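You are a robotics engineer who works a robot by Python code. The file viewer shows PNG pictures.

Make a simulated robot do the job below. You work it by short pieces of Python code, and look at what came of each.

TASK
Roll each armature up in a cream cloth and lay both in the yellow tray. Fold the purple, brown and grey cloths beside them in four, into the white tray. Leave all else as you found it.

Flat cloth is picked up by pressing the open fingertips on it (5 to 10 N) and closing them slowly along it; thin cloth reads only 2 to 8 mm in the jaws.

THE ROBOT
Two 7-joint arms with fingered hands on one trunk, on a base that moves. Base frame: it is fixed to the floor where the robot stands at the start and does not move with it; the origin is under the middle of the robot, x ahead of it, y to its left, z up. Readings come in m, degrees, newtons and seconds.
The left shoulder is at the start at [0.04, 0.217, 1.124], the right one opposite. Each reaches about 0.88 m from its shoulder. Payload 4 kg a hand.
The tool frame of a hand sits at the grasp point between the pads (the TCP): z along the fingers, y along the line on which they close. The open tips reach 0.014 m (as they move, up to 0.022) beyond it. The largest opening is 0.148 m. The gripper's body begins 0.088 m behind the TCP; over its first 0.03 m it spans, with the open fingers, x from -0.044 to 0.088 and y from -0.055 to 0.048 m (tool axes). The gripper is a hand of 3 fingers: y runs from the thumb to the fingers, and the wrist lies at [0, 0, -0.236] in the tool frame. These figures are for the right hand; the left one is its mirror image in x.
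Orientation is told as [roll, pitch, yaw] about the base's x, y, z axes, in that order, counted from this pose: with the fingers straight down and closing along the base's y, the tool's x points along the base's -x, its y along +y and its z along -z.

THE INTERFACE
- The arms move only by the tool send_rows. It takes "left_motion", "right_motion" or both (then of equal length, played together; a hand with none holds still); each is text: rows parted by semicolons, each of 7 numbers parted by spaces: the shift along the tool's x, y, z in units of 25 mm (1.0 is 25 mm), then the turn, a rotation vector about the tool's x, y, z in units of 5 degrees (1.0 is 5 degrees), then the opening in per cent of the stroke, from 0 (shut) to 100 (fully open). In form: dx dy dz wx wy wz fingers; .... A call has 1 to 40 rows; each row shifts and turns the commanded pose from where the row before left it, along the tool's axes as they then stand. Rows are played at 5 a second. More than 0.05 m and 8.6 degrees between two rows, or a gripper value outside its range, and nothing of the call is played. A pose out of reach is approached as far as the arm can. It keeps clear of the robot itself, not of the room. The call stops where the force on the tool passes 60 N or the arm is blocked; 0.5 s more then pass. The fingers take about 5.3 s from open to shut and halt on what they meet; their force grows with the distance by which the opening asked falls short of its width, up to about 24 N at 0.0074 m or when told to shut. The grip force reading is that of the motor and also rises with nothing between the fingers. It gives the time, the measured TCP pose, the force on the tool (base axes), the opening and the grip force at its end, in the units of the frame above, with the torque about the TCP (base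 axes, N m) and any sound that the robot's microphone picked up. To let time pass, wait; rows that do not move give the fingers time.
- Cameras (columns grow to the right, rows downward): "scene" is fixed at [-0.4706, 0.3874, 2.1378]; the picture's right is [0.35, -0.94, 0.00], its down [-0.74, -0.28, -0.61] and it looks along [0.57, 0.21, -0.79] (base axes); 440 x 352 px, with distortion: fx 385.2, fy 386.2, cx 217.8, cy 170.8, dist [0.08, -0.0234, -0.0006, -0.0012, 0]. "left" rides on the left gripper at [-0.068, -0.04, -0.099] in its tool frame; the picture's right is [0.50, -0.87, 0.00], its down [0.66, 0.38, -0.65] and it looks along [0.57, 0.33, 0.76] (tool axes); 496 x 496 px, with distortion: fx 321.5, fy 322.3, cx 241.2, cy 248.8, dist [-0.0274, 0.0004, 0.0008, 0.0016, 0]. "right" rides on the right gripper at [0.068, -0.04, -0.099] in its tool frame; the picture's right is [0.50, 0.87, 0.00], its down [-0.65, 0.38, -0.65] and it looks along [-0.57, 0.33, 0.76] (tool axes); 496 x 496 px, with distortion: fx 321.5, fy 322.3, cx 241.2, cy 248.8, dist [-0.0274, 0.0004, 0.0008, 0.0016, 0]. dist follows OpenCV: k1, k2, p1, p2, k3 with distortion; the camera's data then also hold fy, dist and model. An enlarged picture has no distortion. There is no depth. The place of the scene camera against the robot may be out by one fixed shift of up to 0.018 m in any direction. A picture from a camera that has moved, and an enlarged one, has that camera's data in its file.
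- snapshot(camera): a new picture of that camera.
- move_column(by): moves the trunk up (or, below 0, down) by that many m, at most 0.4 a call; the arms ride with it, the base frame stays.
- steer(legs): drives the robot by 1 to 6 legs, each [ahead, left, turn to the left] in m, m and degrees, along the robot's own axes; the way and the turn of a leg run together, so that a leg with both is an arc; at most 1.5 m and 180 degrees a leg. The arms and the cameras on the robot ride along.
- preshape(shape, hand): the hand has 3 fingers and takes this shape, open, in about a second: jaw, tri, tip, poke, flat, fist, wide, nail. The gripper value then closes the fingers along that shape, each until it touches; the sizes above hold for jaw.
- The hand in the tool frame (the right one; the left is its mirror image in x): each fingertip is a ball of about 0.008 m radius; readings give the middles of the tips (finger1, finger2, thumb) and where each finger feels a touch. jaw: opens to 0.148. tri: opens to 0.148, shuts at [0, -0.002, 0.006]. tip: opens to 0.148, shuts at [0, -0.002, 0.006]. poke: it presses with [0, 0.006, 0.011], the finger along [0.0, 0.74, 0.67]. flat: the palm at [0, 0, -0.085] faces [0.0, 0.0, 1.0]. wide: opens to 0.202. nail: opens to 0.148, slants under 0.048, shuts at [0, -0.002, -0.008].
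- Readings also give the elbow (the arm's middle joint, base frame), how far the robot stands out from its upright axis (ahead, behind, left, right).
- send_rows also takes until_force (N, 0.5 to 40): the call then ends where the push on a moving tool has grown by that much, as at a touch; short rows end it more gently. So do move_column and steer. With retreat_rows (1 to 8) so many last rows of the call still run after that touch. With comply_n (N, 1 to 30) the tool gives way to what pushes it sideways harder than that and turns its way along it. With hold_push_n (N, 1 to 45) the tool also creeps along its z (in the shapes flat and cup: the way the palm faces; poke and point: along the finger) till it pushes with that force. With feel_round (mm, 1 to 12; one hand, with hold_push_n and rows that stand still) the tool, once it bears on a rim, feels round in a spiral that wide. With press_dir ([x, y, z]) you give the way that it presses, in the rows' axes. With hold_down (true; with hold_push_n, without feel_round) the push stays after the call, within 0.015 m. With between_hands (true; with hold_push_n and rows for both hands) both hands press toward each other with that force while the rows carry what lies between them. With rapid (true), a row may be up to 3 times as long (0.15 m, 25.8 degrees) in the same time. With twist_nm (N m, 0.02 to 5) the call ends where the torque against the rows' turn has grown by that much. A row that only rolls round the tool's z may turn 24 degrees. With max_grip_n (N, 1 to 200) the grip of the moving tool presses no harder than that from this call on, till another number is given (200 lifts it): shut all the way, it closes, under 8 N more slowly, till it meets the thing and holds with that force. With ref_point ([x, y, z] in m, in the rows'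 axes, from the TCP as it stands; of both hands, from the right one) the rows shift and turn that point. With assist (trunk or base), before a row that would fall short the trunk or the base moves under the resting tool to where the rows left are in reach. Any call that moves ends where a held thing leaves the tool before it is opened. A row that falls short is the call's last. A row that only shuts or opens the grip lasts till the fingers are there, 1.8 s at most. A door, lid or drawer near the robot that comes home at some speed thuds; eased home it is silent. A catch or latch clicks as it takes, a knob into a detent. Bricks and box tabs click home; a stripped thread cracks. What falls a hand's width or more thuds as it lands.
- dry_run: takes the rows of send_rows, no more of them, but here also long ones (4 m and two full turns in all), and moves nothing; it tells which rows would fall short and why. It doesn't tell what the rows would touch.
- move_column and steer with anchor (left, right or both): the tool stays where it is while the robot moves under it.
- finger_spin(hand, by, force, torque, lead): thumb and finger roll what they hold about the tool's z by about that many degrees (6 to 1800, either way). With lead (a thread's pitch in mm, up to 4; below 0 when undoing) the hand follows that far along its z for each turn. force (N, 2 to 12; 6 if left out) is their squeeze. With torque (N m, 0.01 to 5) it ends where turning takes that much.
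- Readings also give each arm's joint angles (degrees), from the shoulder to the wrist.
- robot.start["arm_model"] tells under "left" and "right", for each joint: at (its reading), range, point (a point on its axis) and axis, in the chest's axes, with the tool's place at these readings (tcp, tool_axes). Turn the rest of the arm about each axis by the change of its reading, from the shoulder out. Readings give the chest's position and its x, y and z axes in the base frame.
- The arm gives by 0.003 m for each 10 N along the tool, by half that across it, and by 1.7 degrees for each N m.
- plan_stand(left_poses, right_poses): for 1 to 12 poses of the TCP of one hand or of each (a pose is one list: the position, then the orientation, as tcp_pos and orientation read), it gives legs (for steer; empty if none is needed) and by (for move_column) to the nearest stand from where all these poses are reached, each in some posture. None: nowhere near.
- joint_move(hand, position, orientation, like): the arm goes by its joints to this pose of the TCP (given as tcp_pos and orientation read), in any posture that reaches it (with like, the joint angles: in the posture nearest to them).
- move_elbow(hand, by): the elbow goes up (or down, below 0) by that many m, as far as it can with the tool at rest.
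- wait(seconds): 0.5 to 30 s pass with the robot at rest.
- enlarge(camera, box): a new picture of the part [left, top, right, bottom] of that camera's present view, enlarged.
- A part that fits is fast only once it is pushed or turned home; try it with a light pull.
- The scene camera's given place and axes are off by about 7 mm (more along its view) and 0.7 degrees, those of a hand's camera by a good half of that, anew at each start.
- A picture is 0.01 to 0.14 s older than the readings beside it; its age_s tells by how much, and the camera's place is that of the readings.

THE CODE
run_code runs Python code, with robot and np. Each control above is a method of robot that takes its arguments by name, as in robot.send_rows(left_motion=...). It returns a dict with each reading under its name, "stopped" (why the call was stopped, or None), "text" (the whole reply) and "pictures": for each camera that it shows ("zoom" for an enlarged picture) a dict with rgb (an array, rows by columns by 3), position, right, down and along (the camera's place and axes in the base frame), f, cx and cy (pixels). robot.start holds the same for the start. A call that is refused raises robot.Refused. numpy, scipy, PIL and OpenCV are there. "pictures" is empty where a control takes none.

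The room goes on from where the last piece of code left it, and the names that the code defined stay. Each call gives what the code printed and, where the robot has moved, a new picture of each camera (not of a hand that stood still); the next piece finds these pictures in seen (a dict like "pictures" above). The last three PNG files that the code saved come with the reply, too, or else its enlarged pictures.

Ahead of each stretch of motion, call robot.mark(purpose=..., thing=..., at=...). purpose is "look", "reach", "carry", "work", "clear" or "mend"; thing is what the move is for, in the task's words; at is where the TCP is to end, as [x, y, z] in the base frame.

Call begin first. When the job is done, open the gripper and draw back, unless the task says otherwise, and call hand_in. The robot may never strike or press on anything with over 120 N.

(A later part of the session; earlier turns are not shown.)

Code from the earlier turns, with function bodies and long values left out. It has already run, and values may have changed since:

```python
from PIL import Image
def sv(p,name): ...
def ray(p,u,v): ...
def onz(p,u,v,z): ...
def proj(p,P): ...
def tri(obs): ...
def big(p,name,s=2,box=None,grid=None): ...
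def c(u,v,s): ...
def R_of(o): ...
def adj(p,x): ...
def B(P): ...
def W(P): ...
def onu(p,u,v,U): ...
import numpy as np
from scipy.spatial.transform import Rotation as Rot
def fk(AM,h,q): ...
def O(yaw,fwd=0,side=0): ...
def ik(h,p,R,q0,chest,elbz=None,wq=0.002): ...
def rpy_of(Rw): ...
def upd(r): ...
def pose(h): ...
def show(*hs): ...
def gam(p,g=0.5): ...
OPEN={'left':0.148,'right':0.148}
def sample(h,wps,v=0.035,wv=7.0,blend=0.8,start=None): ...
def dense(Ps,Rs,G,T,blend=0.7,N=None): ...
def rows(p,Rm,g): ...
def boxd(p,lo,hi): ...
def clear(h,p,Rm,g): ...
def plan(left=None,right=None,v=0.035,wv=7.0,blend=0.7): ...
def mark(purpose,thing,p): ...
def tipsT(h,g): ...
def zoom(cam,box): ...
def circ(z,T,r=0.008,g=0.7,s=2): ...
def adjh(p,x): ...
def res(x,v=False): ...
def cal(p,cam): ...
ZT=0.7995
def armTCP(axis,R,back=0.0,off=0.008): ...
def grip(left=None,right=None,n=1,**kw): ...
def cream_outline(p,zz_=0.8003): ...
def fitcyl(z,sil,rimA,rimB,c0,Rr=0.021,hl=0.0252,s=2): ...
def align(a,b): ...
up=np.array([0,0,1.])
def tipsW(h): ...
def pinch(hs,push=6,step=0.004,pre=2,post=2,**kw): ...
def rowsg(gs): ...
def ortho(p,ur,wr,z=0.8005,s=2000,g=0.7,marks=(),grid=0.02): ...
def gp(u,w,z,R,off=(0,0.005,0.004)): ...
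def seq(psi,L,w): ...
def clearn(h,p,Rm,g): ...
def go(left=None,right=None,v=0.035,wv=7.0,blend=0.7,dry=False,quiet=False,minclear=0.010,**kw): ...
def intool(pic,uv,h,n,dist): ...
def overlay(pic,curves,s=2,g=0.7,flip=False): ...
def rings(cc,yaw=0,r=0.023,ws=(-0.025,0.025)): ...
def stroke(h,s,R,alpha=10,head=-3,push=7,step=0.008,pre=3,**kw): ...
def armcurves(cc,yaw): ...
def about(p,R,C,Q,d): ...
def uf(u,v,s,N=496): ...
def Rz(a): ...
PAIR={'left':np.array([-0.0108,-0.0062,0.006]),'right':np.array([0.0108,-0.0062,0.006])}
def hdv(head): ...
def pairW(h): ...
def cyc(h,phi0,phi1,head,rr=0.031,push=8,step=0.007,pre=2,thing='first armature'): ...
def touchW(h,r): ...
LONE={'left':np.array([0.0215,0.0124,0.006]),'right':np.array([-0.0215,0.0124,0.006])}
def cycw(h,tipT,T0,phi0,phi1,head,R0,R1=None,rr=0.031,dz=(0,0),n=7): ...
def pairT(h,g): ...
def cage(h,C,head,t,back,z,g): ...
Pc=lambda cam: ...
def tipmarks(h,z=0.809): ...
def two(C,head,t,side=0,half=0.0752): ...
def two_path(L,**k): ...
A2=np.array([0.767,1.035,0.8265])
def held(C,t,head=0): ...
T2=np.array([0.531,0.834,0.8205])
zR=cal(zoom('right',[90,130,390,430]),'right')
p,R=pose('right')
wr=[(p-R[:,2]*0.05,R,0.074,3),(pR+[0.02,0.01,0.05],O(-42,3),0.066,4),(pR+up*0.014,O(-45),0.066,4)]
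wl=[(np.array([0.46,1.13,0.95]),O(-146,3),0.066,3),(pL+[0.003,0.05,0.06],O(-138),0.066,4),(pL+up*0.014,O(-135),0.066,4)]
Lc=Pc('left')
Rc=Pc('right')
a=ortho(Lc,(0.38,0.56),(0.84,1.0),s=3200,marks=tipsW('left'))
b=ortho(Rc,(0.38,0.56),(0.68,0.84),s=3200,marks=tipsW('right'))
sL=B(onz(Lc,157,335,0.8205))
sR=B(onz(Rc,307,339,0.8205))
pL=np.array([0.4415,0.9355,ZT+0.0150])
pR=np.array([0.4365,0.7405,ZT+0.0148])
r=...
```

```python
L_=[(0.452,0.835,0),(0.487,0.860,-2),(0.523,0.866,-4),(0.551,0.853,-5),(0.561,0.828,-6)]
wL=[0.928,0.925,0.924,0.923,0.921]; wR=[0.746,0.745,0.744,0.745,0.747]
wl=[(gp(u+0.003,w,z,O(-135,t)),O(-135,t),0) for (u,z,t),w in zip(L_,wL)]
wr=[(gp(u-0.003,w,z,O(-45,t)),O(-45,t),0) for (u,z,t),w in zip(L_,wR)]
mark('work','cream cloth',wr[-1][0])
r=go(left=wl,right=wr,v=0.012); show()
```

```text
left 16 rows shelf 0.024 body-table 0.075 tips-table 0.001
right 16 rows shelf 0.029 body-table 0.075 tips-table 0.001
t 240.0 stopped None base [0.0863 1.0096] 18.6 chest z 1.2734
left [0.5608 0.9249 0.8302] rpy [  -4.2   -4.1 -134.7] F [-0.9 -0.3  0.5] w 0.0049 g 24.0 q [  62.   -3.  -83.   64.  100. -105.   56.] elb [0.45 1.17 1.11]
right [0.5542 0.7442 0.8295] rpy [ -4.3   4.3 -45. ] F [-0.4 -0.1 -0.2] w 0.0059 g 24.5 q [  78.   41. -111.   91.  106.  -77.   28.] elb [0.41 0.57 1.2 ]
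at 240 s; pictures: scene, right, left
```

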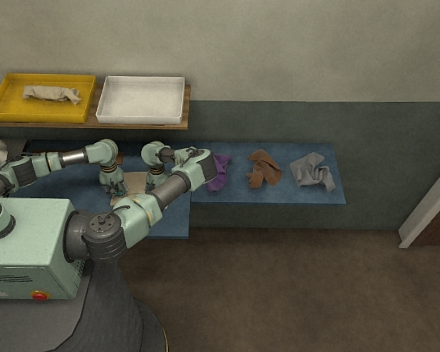

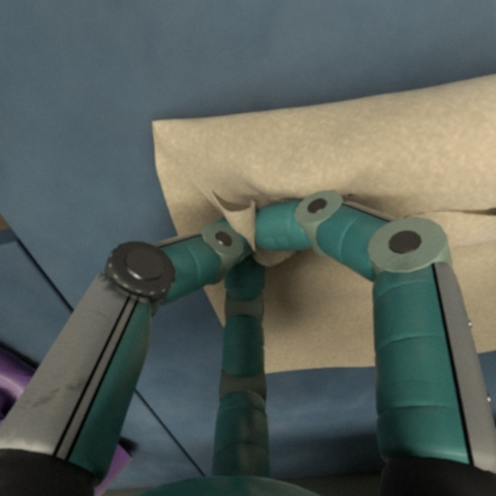

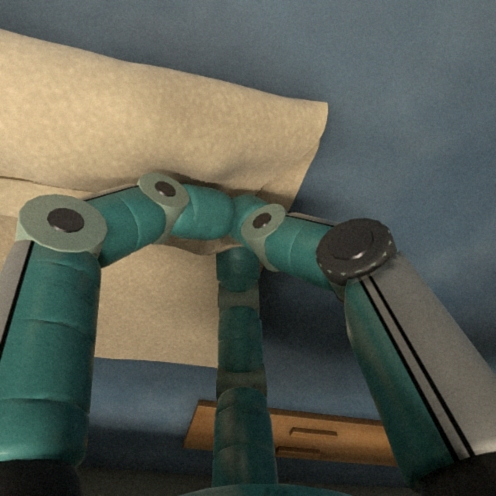

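```python
pl,Rl=pose('left'); pr,Rr=pose('right')
RwL=Rz(-55)@O(-150,15)
wl=[(pl+[0,0.002,0],Rl,0.012,2),(pl+[0.002,0.008,0.004],O(-135,-4),0.036,5),(pl+[0,0.014,0.05],O(-138,6),0.045,3),(np.array([0.55,1.025,0.92]),RwL,0.076,10)]
wr=[(pr+[0,-0.002,0],Rr,0.012,2),(pr+[0.002,-0.008,0.004],O(-45,-4),0.036,5),(pr+[-0.005,-0.008,0.05],O(-43,6),0.04,3),(np.array([0.49,0.836,0.885]),O(-32,12),0.034,10)]
mark('reach','second armature',wr[-1][0])
r=go(left=wl,right=wr,blend=0.4); show()
Lc=Pc('left'); Rc=Pc('right'); Cc=np.array([0.535,0.835,0.8205])
zL=cal(zoom('left',[60,110,320,370]),'left'); Image.fromarray(overlay(zL,armcurves(Cc,2),1.8,flip=True)).save('a.png')
zR=cal(zoom('right',[110,90,370,350]),'right'); Image.fromarray(overlay(zR,armcurves(Cc,2),1.8,flip=True)).save('b.png')
```

```text
left 22 rows shelf 0.029 body-table 0.090 tips-table 0.016
right 22 rows shelf 0.033 body-table 0.089 tips-table 0.015
t 245.1 stopped None base [0.0863 1.0096] 18.6 chest z 1.2733
left [0.5495 1.0252 0.92  ] rpy [  7.7  12.8 155.9] F [ 0.3 -0.   0.9] w 0.0756 g 0.0 q [  63.   24.  -77.  109.   92. -102.   -2.] elb [0.44 1.34 1.12]
right [0.489  0.8362 0.8856] rpy [  6.2  -9.9 -32.6] F [-0.1 -1.  -1. ] w 0.0338 g 0.0 q [  82.   39. -114.  126.   79.  -85.   63.] elb [0.42 0.58 1.22]
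at 245 s; pictures: scene, right, left, a.png, b.png
```

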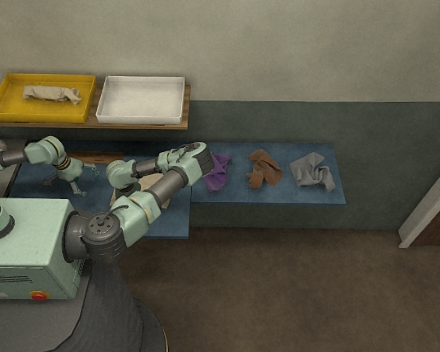

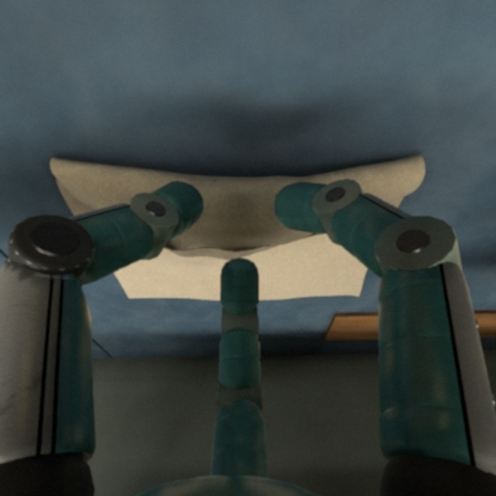

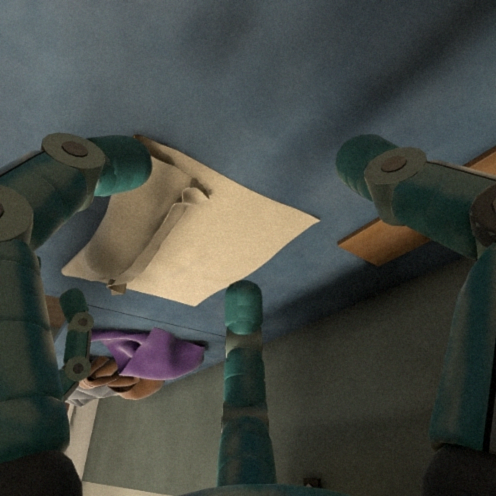

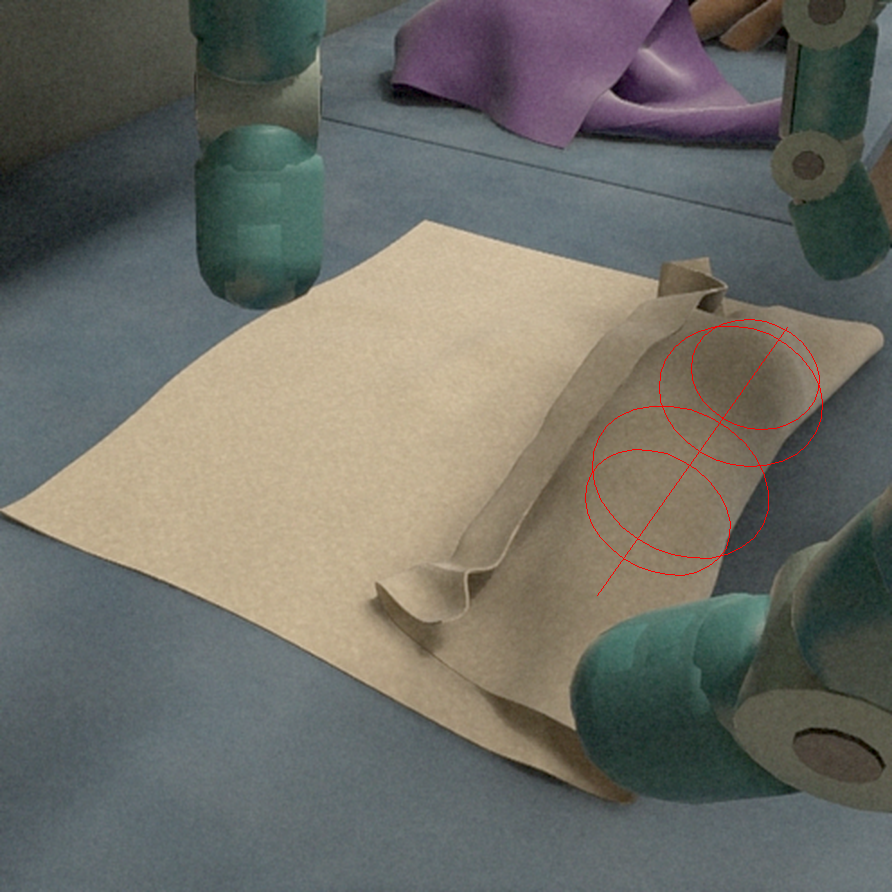

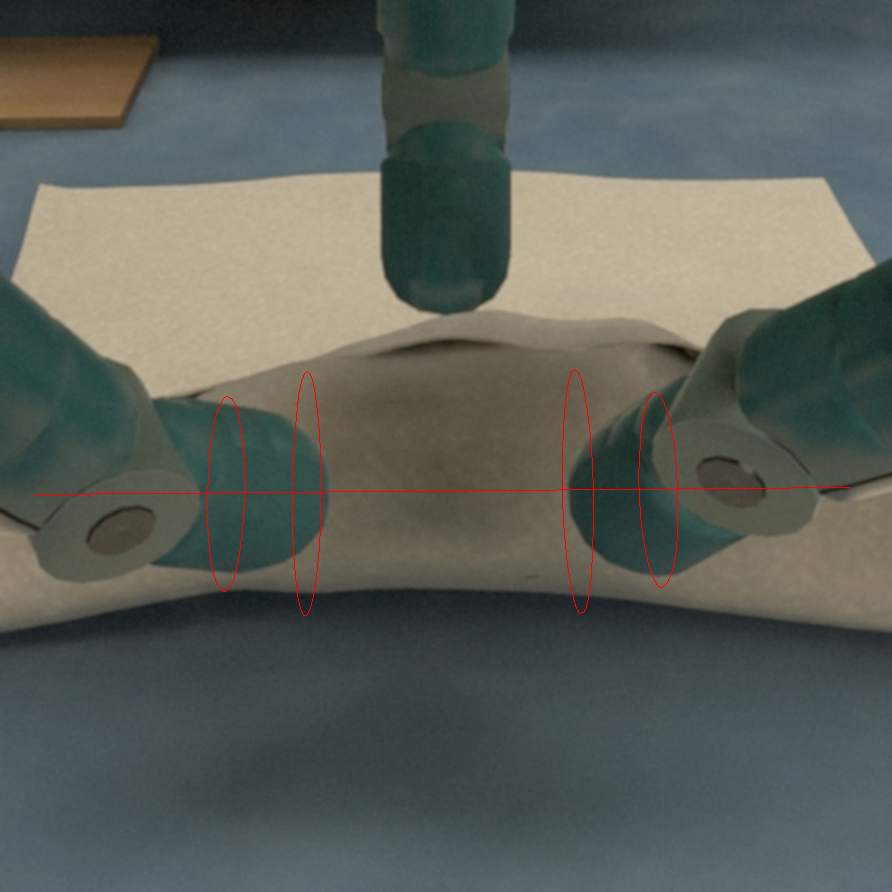

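```python
Cc=np.array([0.540,0.835,0.8205]); HEAD=-2; Ra=Rz(HEAD)@O(-30,12); Rb=Rz(HEAD)@O(-30,34); rr=0.030
T0=Cc-hdv(HEAD)*rr*np.sin(np.radians(63))+up*(rr*np.cos(np.radians(63))-0.001)
w1=cycw('right',LONE['right'],T0,-63,25,HEAD,Ra,Ra,rr=rr,dz=(0,-0.001))
T1=w1[-1][0]+Ra@PAIR['right']
w2=cycw('right',PAIR['right'],T1,-51,16,HEAD,Ra,Rb,rr=rr,dz=(0,-0.0005))
wr=[(T0-hdv(HEAD)*0.008+up*0.010-Ra@LONE['right'],Ra,None,3),(T0-Ra@LONE['right'],Ra,None,2)]+w1+w2
print(T0,T1,wr[-1][0]+Rb@PAIR['right'])
mark('work','second armature',wr[-1][0])
r=go(right=wr,v=0.007,blend=0.4); show('right'); print(tipsW('right'),touchW('right',r))
Cn=Cc+hdv(HEAD)*rr*np.radians(88+67); print(Cn)
zL=cal(zoom('left',[110,110,370,370]),'left'); Image.fromarray(overlay(zL,armcurves(Cn,2),1.8,flip=True)).save('a.png')
```

```text
[0.5133 0.8359 0.8331] [0.5623 0.8343 0.8379] [0.6289 0.8319 0.8474]
right 29 rows shelf 0.074 body-table 0.082 tips-table 0.019
t 251.5 stopped None base [0.0863 1.0095] 18.6 chest z 1.2726
right [0.638  0.832  0.8633] rpy [ 18.7 -29.5 -37. ] F [ 0.3 -1.6  5.4] w 0.0336 g 0.1 q [  74.   36. -110.  107.   52.  -78.   58.] elb [0.42 0.6  1.18]
[[0.6323 0.8536 0.8516]
 [0.6622 0.8306 0.8731]
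 [0.6316 0.8122 0.8517]] [([0.6341, 0.8508, 0.8419], [0.0018, -0.0028, -0.0097]), None, ([0.6328, 0.8133, 0.8422], [0.0011, 0.0011, -0.0096])]
[0.6211 0.8322 0.8205]
at 251 s; pictures: scene, right, a.png
```

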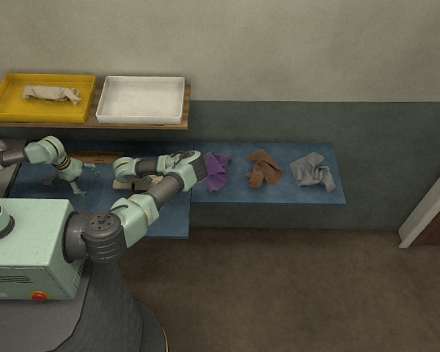

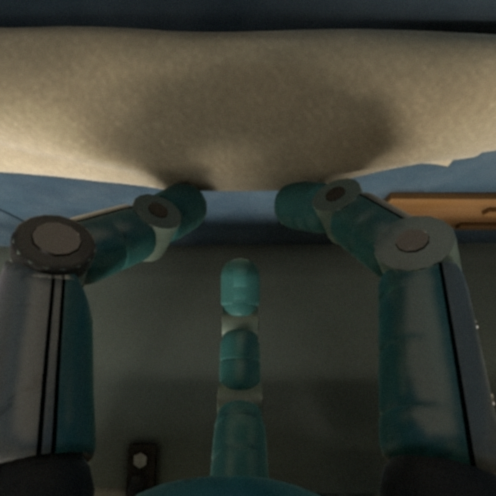

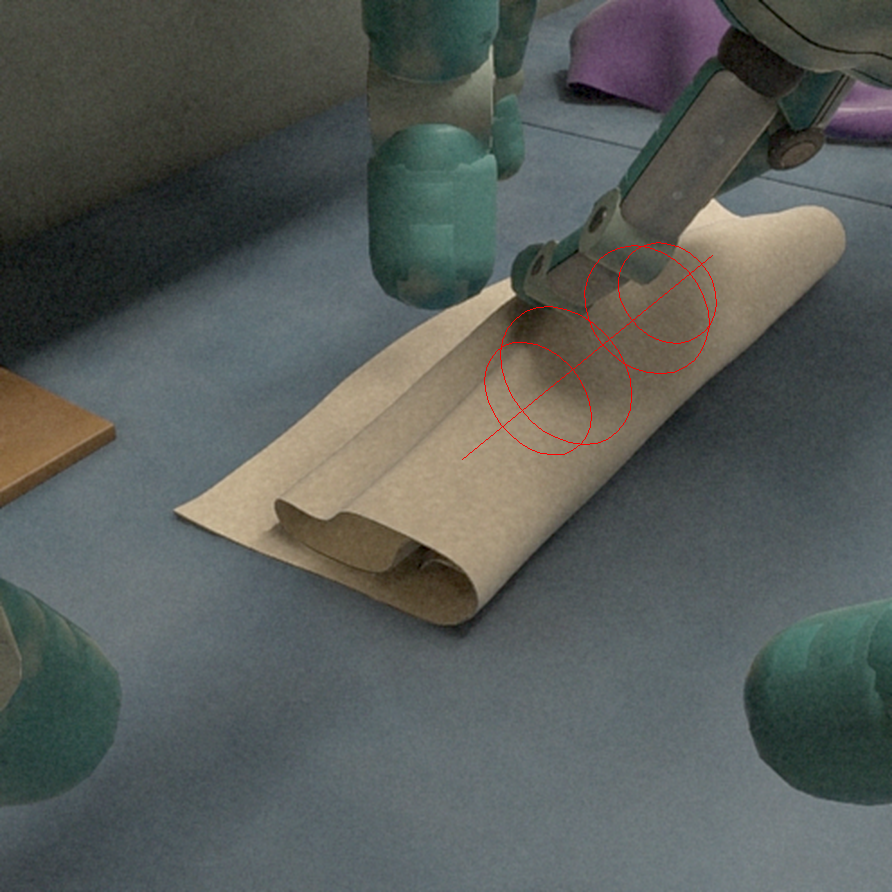

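```python
p,R=pose('right'); Rb=Rz(HEAD)@O(-30,36); Ra=Rz(HEAD)@O(-30,32)
e=p+hdv(HEAD)*0.018-up*0.0005
Cc=np.array([0.644,0.832,0.8215])
T0=Cc-hdv(HEAD)*0.029*np.sin(np.radians(62))+up*0.029*np.cos(np.radians(62))
wr=[(e,Rb,None,3),(e+up*0.024,Rb,None,2),(T0-hdv(HEAD)*0.016+up*0.034-Ra@PAIR['right'],Ra,None,3)]
mark('work','second armature',e)
r=go(right=wr,blend=0.4); show('right')
Rc=Pc('right')
zL=cal(zoom('left',[110,110,370,370]),'left'); Image.fromarray(overlay(zL,armcurves(Cc,2),1.8,flip=True)).save('a.png')
Image.fromarray(overlay(Rc,armcurves(Cc,2),1.8,flip=True)).save('b.png')
```

```text
right 10 rows shelf 0.081 body-table 0.082 tips-table 0.043
t 254.0 stopped None base [0.0863 1.0095] 18.6 chest z 1.2726
right [0.6083 0.8334 0.8772] rpy [ 17.5 -26.9 -36.3] F [ 0.2 -0.5 -1.1] w 0.0346 g 0.0 q [  76.   38. -109.  114.   56.  -82.   60.] elb [0.42 0.59 1.19]
at 254 s; pictures: scene, right, a.png, b.png
```

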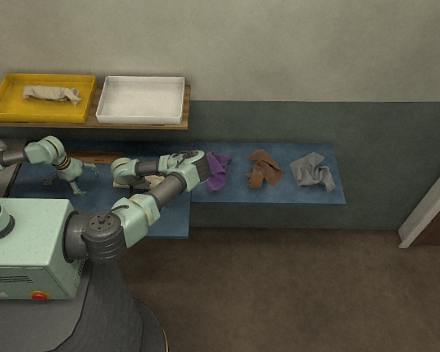

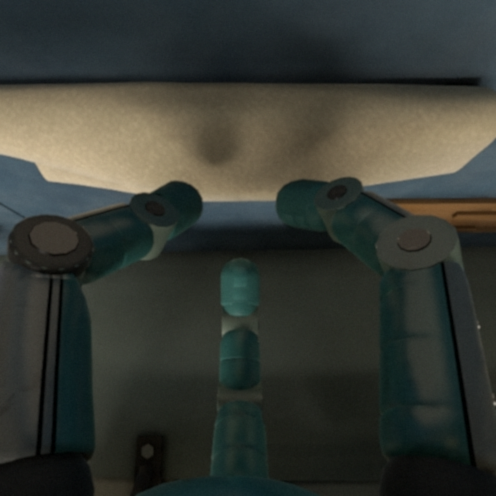

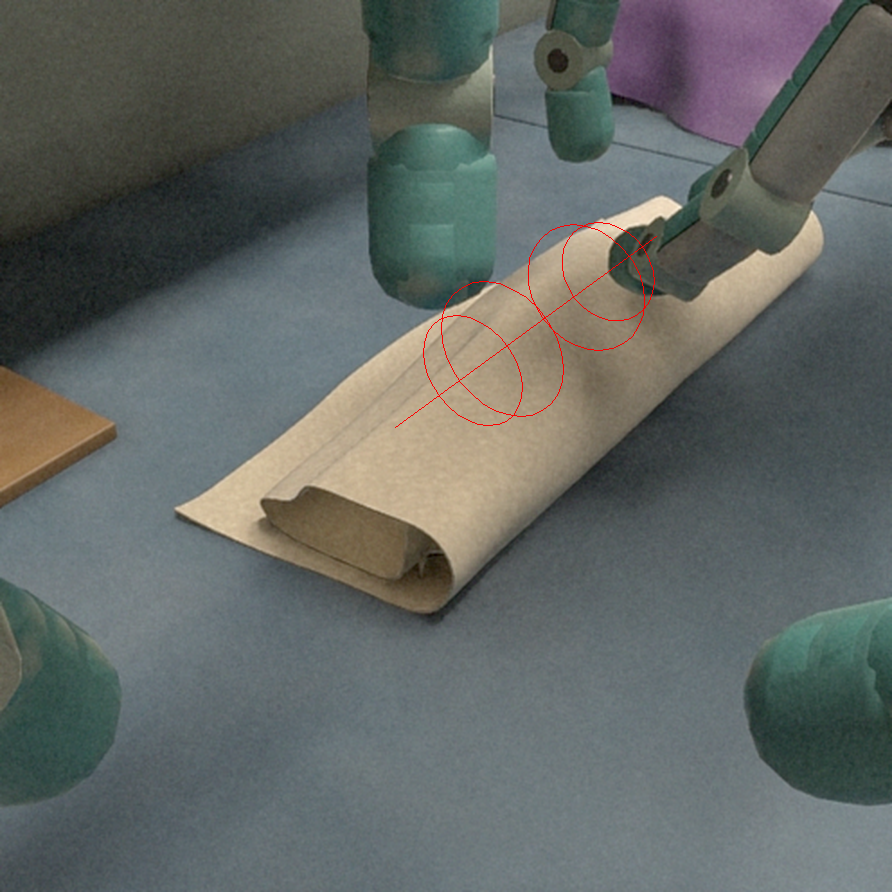

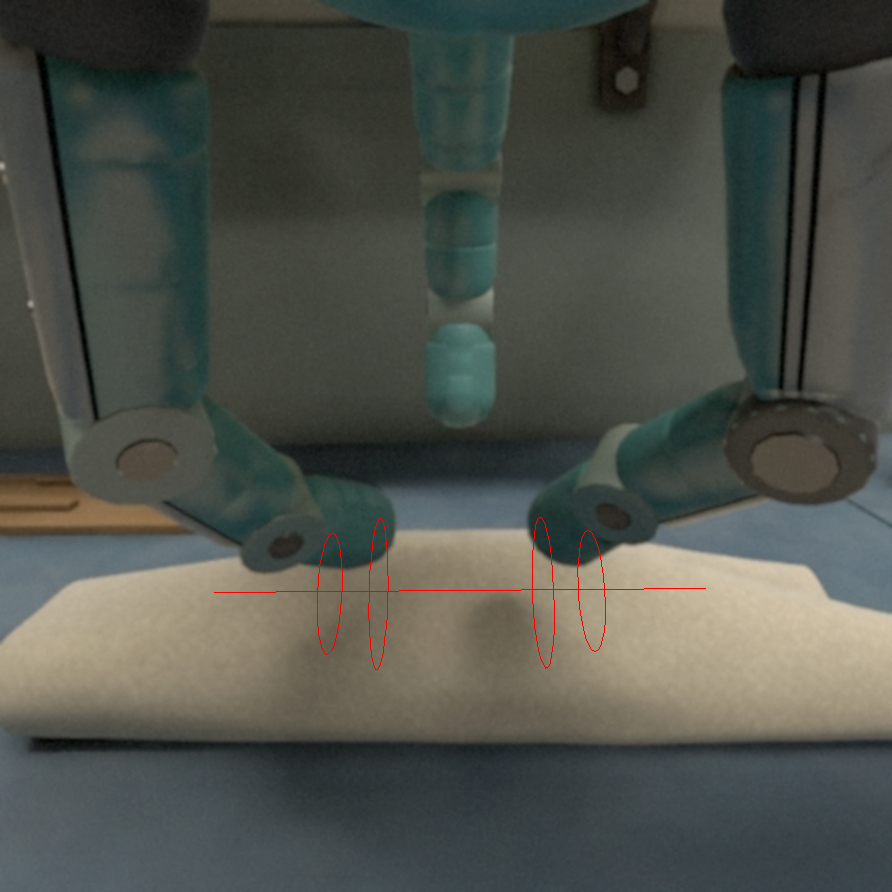

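```python
Cc=np.array([0.638,0.832,0.8205]); Ra=Rz(HEAD)@O(-30,32); Rb=Rz(HEAD)@O(-30,40)
T0=Cc-hdv(HEAD)*0.029*np.sin(np.radians(64))+up*0.029*np.cos(np.radians(64))
wr=[(T0-hdv(HEAD)*0.016+up*0.008-Ra@PAIR['right'],Ra,None,3),(T0-Ra@PAIR['right'],Ra,None,2.5)]+cycw('right',PAIR['right'],T0,-64,24,HEAD,Ra,Rb,rr=0.029,dz=(0,-0.001))
mark('work','second armature',wr[-1][0])
r=go(right=wr,v=0.006,blend=0.4); show('right'); print(tipsW('right'),touchW('right',r))
Cn=Cc+hdv(HEAD)*0.029*np.radians(88); print(Cn)
zL=cal(zoom('left',[150,110,410,370]),'left'); Image.fromarray(overlay(zL,armcurves(Cn,2),1.8,flip=True)).save('a.png')
```

```text
right 21 rows shelf 0.073 body-table 0.068 tips-table 0.027
t 258.6 stopped None base [0.0863 1.0096] 18.6 chest z 1.2732
right [0.701  0.8304 0.8623] rpy [ 22.6 -34.2 -38.7] F [0.8 0.8 5.3] w 0.0334 g 0.1 q [  73.   32. -109.   96.   45.  -69.   52.] elb [0.43 0.62 1.17]
[[0.696  0.8516 0.8494]
 [0.7241 0.8292 0.8745]
 [0.695  0.8105 0.8499]] [None, None, ([0.6938, 0.8078, 0.8406], [-0.0012, -0.0027, -0.0093])]
[0.6825 0.8304 0.8205]
at 259 s; pictures: scene, right, a.png
```

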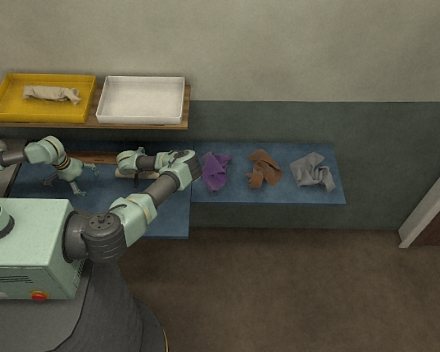

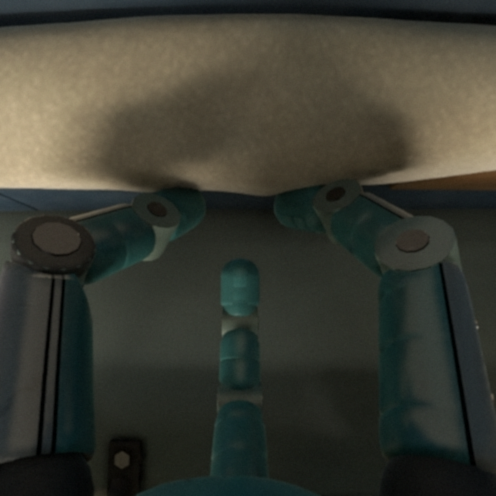

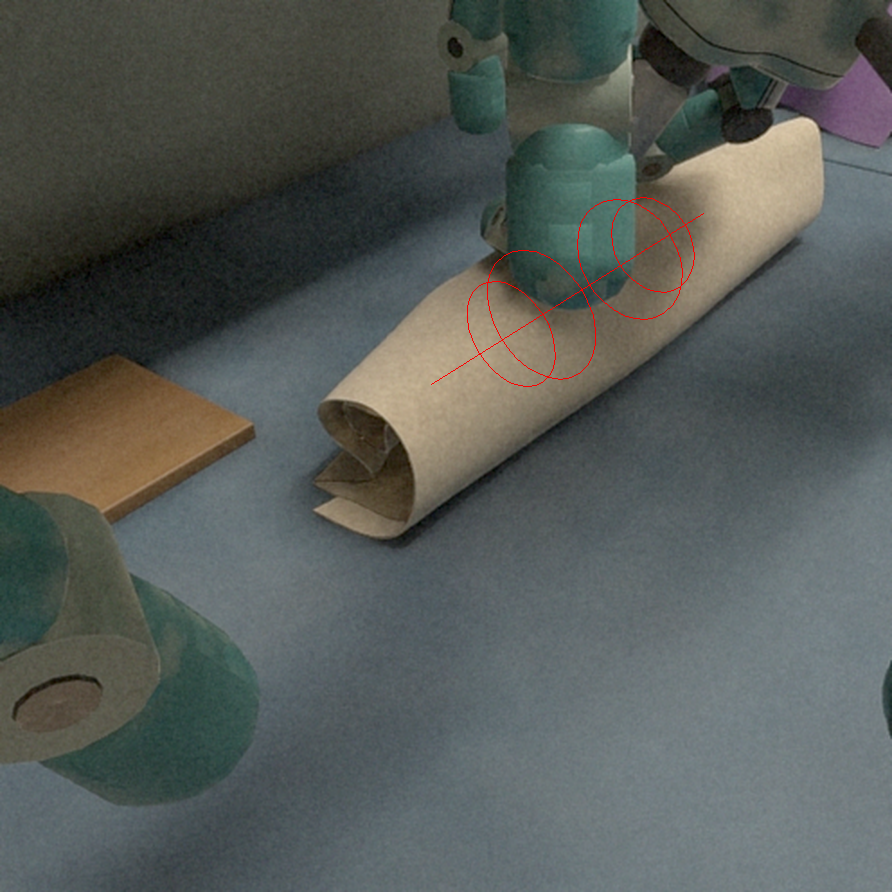

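```python
p,R=pose('right'); Cc=np.array([0.689,0.831,0.8215]); HEAD=-2
ax_=np.array([-np.sin(np.radians(HEAD)),np.cos(np.radians(HEAD)),0])
def endpose(h,C,t,back,z,head,half=0.075):
    a=np.array([-np.sin(np.radians(head)),np.cos(np.radians(head)),0]); s_=1 if h=='left' else -1
    q=np.array(C)+a*half*s_-hdv(head)*back; q[2]=z
    return q,Rz(head)@O(-180 if h=='left' else 0,t)
wr=[(p+up*0.022,R,0.04,2),(p+np.array([-0.03,-0.04,0.022]),Rz(HEAD)@O(-15,38),0.06,4),(*endpose('right',Cc,34,0.03,0.868,HEAD),0.088,6)]
pl,Rl=pose('left')
wl=[(pl+[0.01,-0.005,-0.005],Rl,0.08,2),(np.array([0.61,0.97,0.89]),O(-192,26),0.088,4),(*endpose('left',Cc,34,0.03,0.868,HEAD),0.088,6)]
mark('reach','second armature',wr[-1][0])
r=go(left=wl,right=wr,blend=0.5); show()
Lc=Pc('left'); Rc=Pc('right')
Image.fromarray(overlay(Lc,armcurves(Cc,2),1.8,flip=True)).save('a.png'); Image.fromarray(overlay(Rc,armcurves(Cc,2),1.8,flip=True)).save('b.png')
zS=cal(zoom('scene',[95,140,185,200]),'scene'); Image.fromarray(overlay(zS,armcurves(Cc,2),2,g=0.8)).save('c.png')
```

```text
left 14 rows shelf 0.065 body-table 0.096 tips-table 0.030
right 14 rows shelf 0.059 body-table 0.071 tips-table 0.030
t 261.7 stopped None base [0.0863 1.0096] 18.6 chest z 1.2725
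left [0.6617 0.9056 0.8678] rpy [ -0.1  34.  177.8] F [2.1 1.3 0.4] w 0.0863 g 0.0 q [ 59.  -2. -84.  76.  54. -97.  18.] elb [0.44 1.18 1.09]
right [0.6554 0.7564 0.8635] rpy [  0.4 -33.7  -2.1] F [-0.1 -0.3 -1.1] w 0.0878 g 0.1 q [  83.   42. -121.  104.   49.  -60.   20.] elb [0.4  0.56 1.22]
at 262 s; pictures: scene, right, left, a.png, b.png, c.png
```

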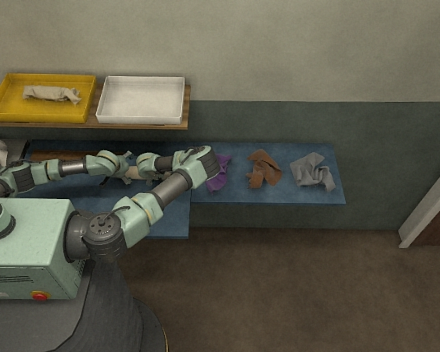

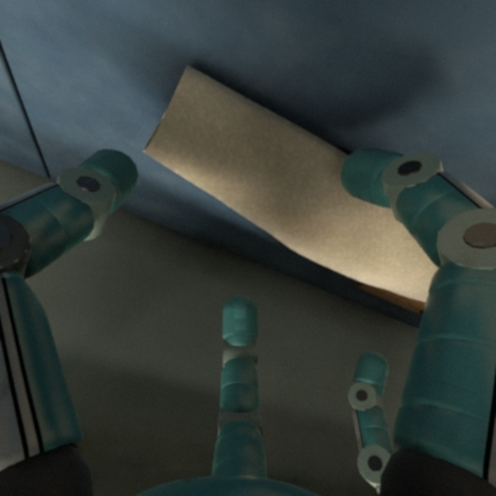

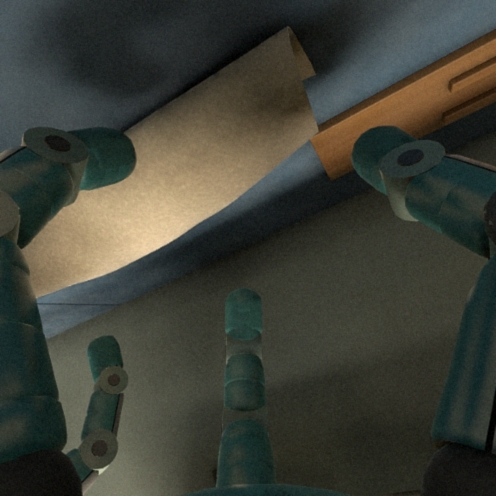

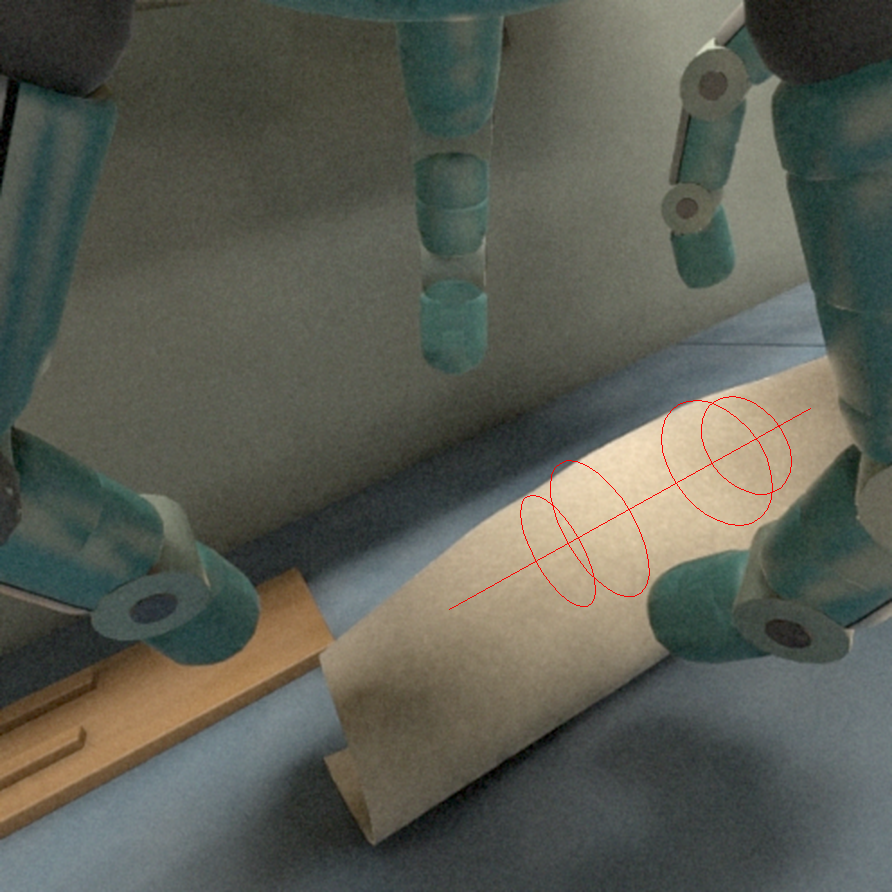

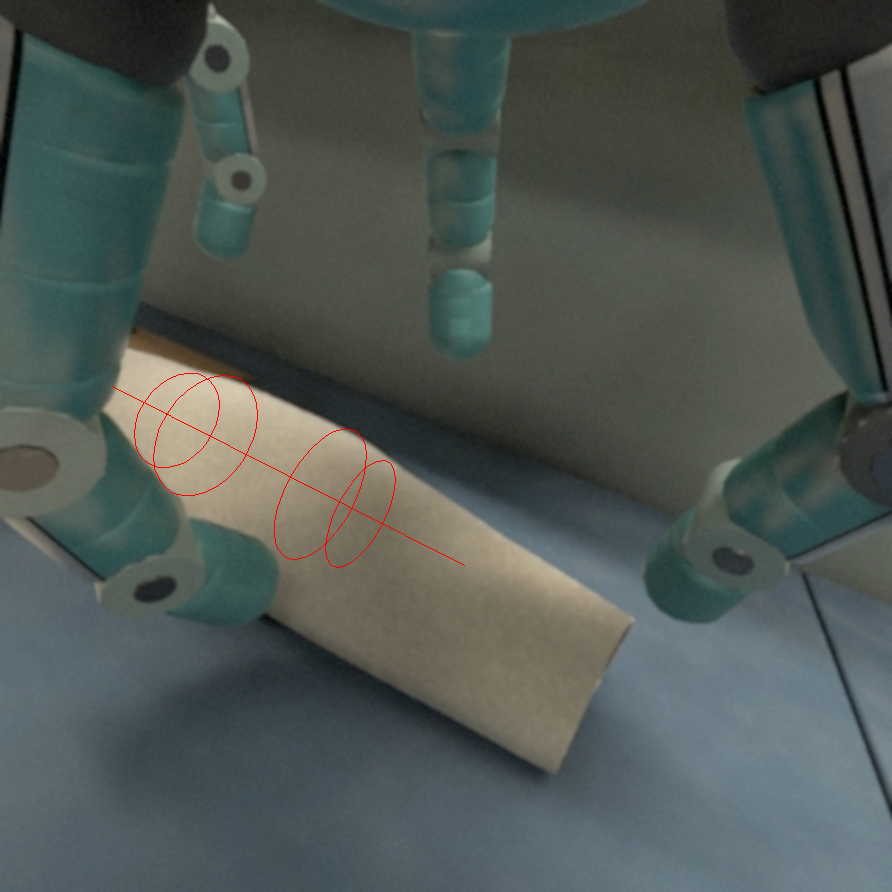

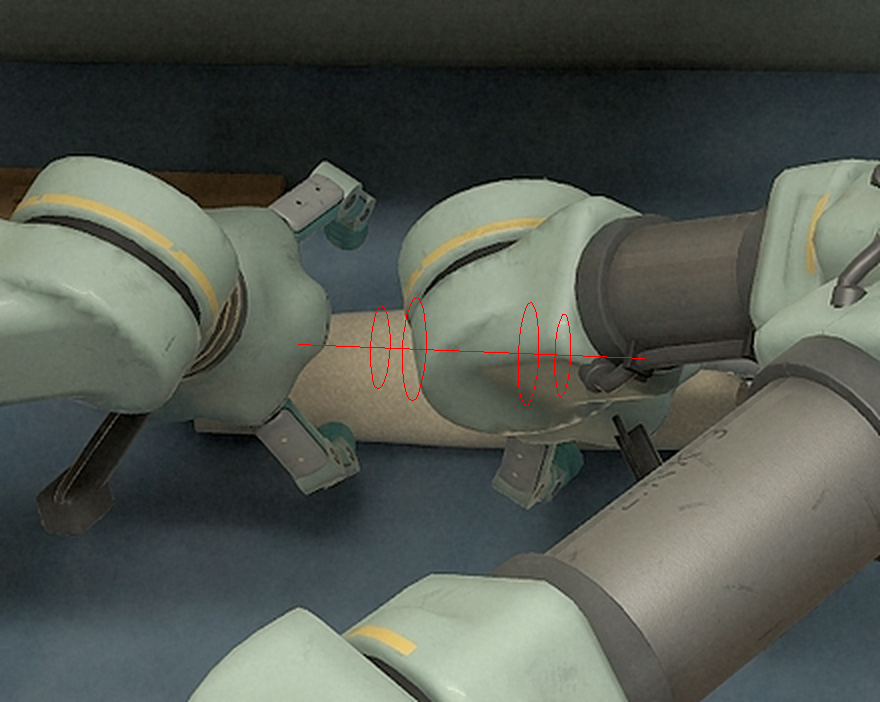

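```python
Cc=np.array([0.685,0.830,0.8215])
mark('reach','second armature',endpose('right',Cc,5,0,0.82,HEAD)[0])
r=upd(robot.move_elbow(hand='right',by=-0.15)); show('right')
def ep(h): return [(*endpose(h,Cc,30,0.012,0.840,HEAD),0.088,3),(*endpose(h,Cc,16,0.004,0.8285,HEAD),0.088,3),(*endpose(h,Cc,4,0.001,0.8185,HEAD),0.088,3)]
r=go(left=ep('left'),right=ep('right'),blend=0.5); show()
for h in ('left','right'): print(tipsW(h),touchW(h,r))
```

```text
t 263.6 stopped None base [0.0863 1.0096] 18.6 chest z 1.2724
right [0.655  0.7558 0.8633] rpy [  0.3 -33.5  -2.2] F [-0.1 -0.4 -1. ] w 0.088 g 0.1 q [ 43.  43. -61. 104.  54. -85.  -8.] elb [0.33 0.56 1.07]
left 11 rows shelf 0.014 body-table 0.079 tips-table 0.002
right 11 rows shelf 0.014 body-table 0.079 tips-table 0.002
t 266.3 stopped None base [0.0863 1.0096] 18.6 chest z 1.2725
left [0.689  0.9028 0.8219] rpy [  0.    9.  177.9] F [0.8 0.1 1.7] w 0.0863 g 0.0 q [ 65. -22. -73.  16.  75. -80. -27.] elb [0.43 1.06 1.14]
right [0.6815 0.7553 0.8199] rpy [-0.1 -5.4 -2. ] F [-0.4  0.   1.4] w 0.088 g 0.0 q [ 56.  29. -64.  66.  86. -96. -27.] elb [0.41 0.64 1.1 ]
[[0.6441 0.8777 0.8088]
 [0.7323 0.8748 0.8229]
 [0.6916 0.9536 0.8166]] [([0.6432, 0.8823, 0.7999], [-0.0009, 0.0045, -0.0089]), None, None]
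[[0.6379 0.783  0.8098]
 [0.7276 0.7795 0.8177]
 [0.6807 0.703  0.8144]] [([0.6354, 0.7804, 0.8003], [-0.0025, -0.0026, -0.0096]), None, None]
at 266 s; pictures: scene, right, left
```

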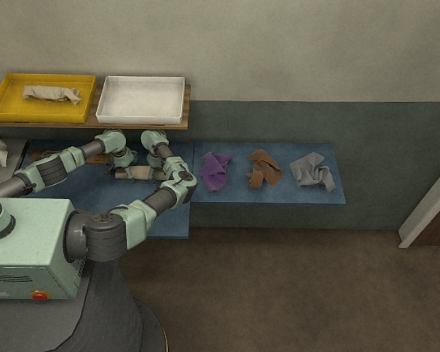

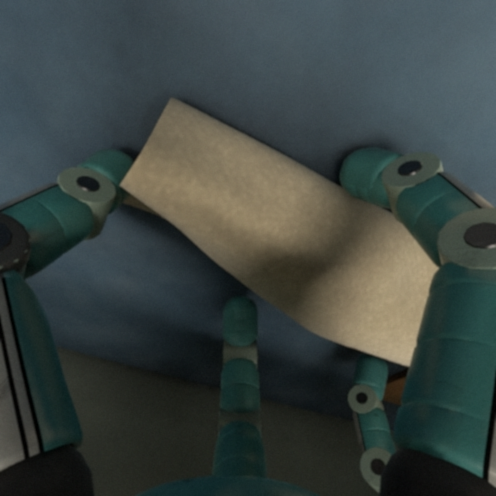

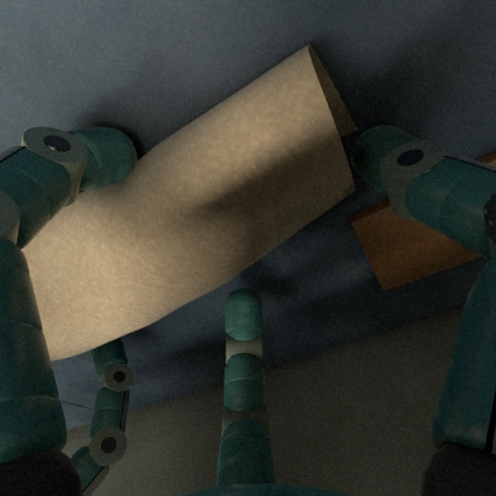

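```python
pl,Rl=pose('left'); pr,Rr=pose('right'); OPEN['left']=OPEN['right']=0
mark('reach','second armature',pr)
r=go(left=[(pl+[-0.005,0.001,-0.0055],Rl,0,15),(None,None,0,3)],right=[(pr+[0.002,0,-0.004],Rr,0,15),(None,None,0,3)],blend=0,max_grip_n=200); show()
for h in ('left','right'): print(tipsW(h),touchW(h,r))
```

```text
left 18 rows shelf 0.015 body-table 0.075 tips-table 0.002
right 18 rows shelf 0.015 body-table 0.076 tips-table 0.002
t 273.9 stopped None base [0.0863 1.0096] 18.6 chest z 1.2725
left [0.6833 0.9041 0.8183] rpy [  0.    9.2 177.9] F [ 2.5 -2.8  4.7] w 0.0 g 24.3 q [ 64. -18. -74.  25.  74. -84. -22.] elb [0.43 1.08 1.13]
right [0.6831 0.7556 0.8173] rpy [-0.2 -5.5 -2. ] F [-0.9  0.3  3.4] w 0.0 g 24.0 q [ 56.  28. -64.  65.  85. -96. -28.] elb [0.41 0.64 1.1 ]
[[0.6767 0.8982 0.8094]
 [0.691  0.898  0.8125]
 [0.685  0.9108 0.8108]] [([0.6762, 0.9024, 0.7999], [-0.0005, 0.0042, -0.0094]), None, None]
[[0.6755 0.7622 0.8111]
 [0.6918 0.7602 0.8114]
 [0.6836 0.7484 0.8116]] [None, None, None]
at 274 s; pictures: scene, right, left
```

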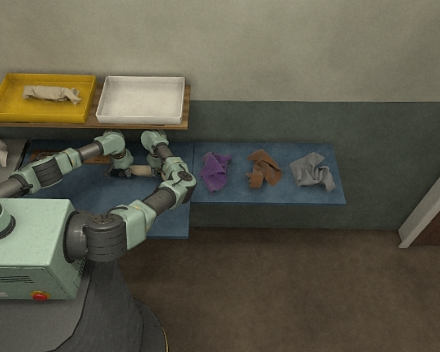

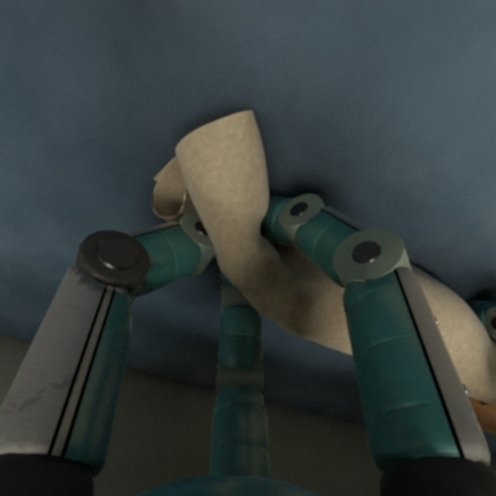

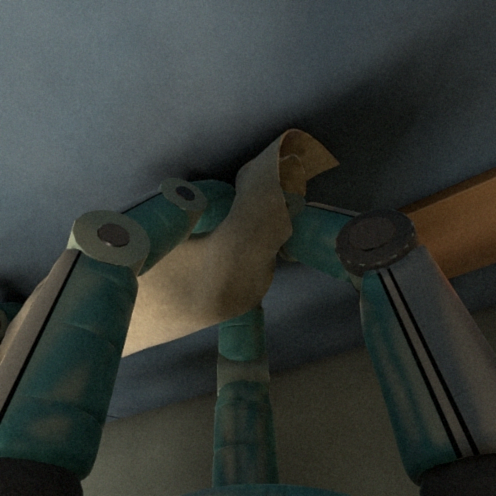

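```python
mark('carry','second armature',[0.70,1.065,1.16])
r=go(**two_path([([0.674,0.830,0.826],-1,14,0,2.5),([0.60,0.84,0.836],0,16,0,3.5),([0.555,0.865,0.865],0,14,0,3)],half=0.0745),minclear=0.008); show()
for h in ('left','right'): print(tipsW(h),touchW(h,r))
zS=cal(zoom('scene',[80,150,180,220]),'scene'); Image.fromarray(overlay(zS,[],2,g=0.7)).save('c.png')
```

```text
left 12 rows shelf 0.018 body-table 0.077 tips-table 0.004
right 12 rows shelf 0.016 body-table 0.077 tips-table 0.003
t 276.8 stopped None base [0.0863 1.0096] 18.6 chest z 1.2725
left [0.5519 0.9416 0.8625] rpy [ -0.1  13.9 179.8] F [ 1.1 -3.5 -2.9] w 0.0 g 23.2 q [  58.    4.  -83.   93.   83. -115.   32.] elb [0.44 1.22 1.08]
right [0.554  0.7911 0.8617] rpy [  0.3 -13.9  -0.2] F [ 0.3  3.3 -4.2] w 0.0 g 23.5 q [  48.   44.  -68.  113.   80. -104.    6.] elb [0.34 0.56 1.09]
[[0.5463 0.9355 0.8531]
 [0.5603 0.9358 0.8574]
 [0.554  0.9484 0.8552]] [None, None, None]
[[0.5471 0.7975 0.8545]
 [0.5633 0.796  0.8571]
 [0.5551 0.785  0.8565]] [None, None, None]
at 277 s; pictures: scene, right, left, c.png
```

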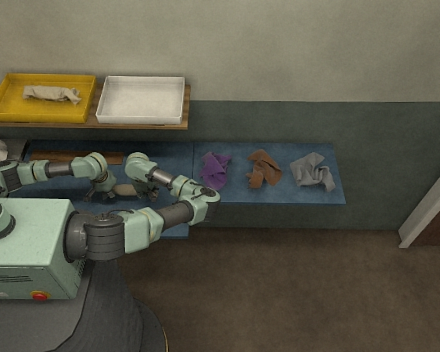

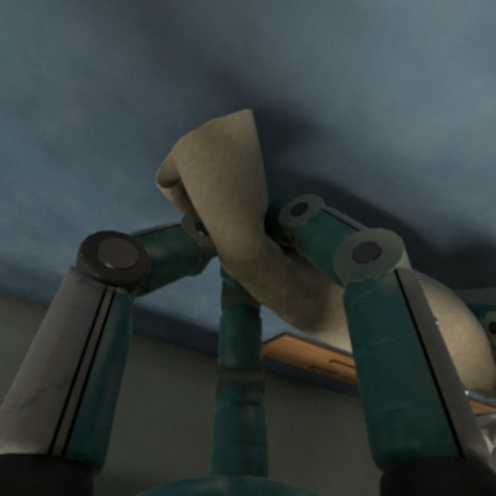

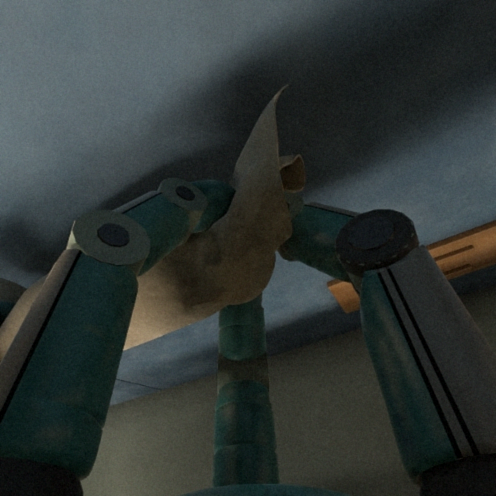

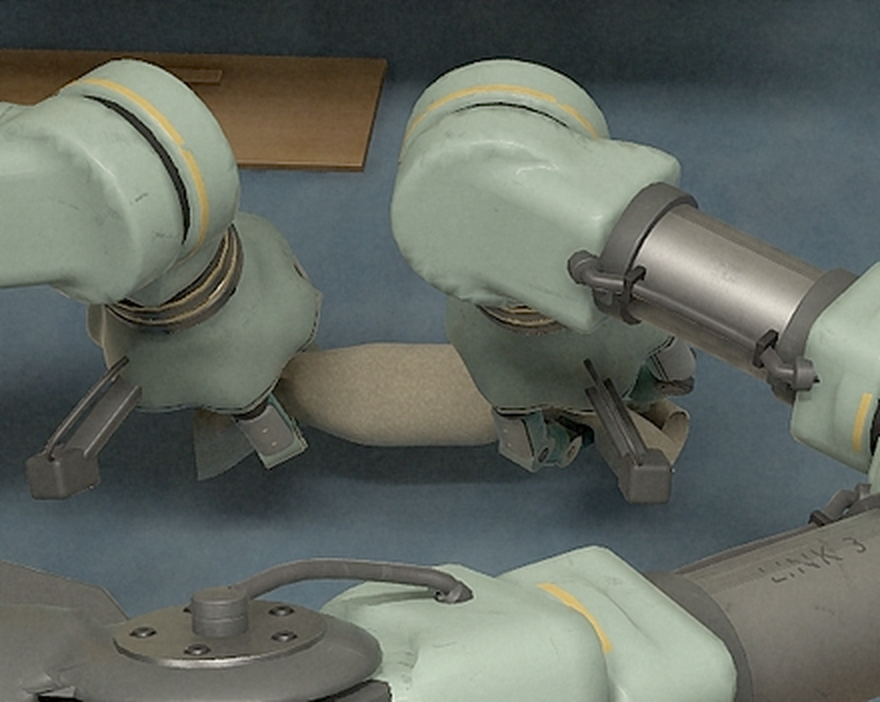

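```python
r=upd(robot.move_column(by=0.05)); show()
PTH=[([0.54,0.95,1.02],0,13,0,5),([0.555,1.07,1.20],0,13,4,7),([0.61,1.115,1.245],0,13,6,3),([0.712,1.128,1.228],0,9,8,4),([0.717,1.128,1.19],0,5,8,3)]
D=go(**two_path(PTH,half=0.0732),dry=True)
zS=cal(zoom('scene',[0,55,110,135]),'scene'); Image.fromarray(ortho(zS,(0.62,0.88),(0.96,1.33),z=1.155,s=2400)).save('c.png')
```

```text
t 280.5 stopped None base [0.0863 1.0096] 18.6 chest z 1.3226
left [0.5515 0.9413 0.9116] rpy [ -0.2  13.8 179.9] F [ 0.9 -3.4 -2.6] w 0.0 g 24.2 q [  58.    4.  -83.   93.   83. -115.   33.] elb [0.44 1.22 1.14]
right [0.554  0.7911 0.9105] rpy [  0.3 -13.8  -0.1] F [-0.2  2.7 -3.7] w 0.0 g 24.6 q [  48.   43.  -68.  113.   80. -105.    5.] elb [0.34 0.56 1.14]
left 25 rows shelf 0.066 body-table 0.169 tips-table 0.097
right 25 rows shelf 0.065 body-table 0.168 tips-table 0.096
every row is in reach
left fingertips at the last pose, as now bent (base frame): [[0.274, 1.363, 1.183], [0.288, 1.368, 1.185], [0.277, 1.378, 1.185]]
right fingertips at the last pose, as now bent (base frame): [[0.318, 1.236, 1.187], [0.334, 1.241, 1.187], [0.33, 1.228, 1.186]]
at 281 s; pictures: scene, right, left, c.png
```

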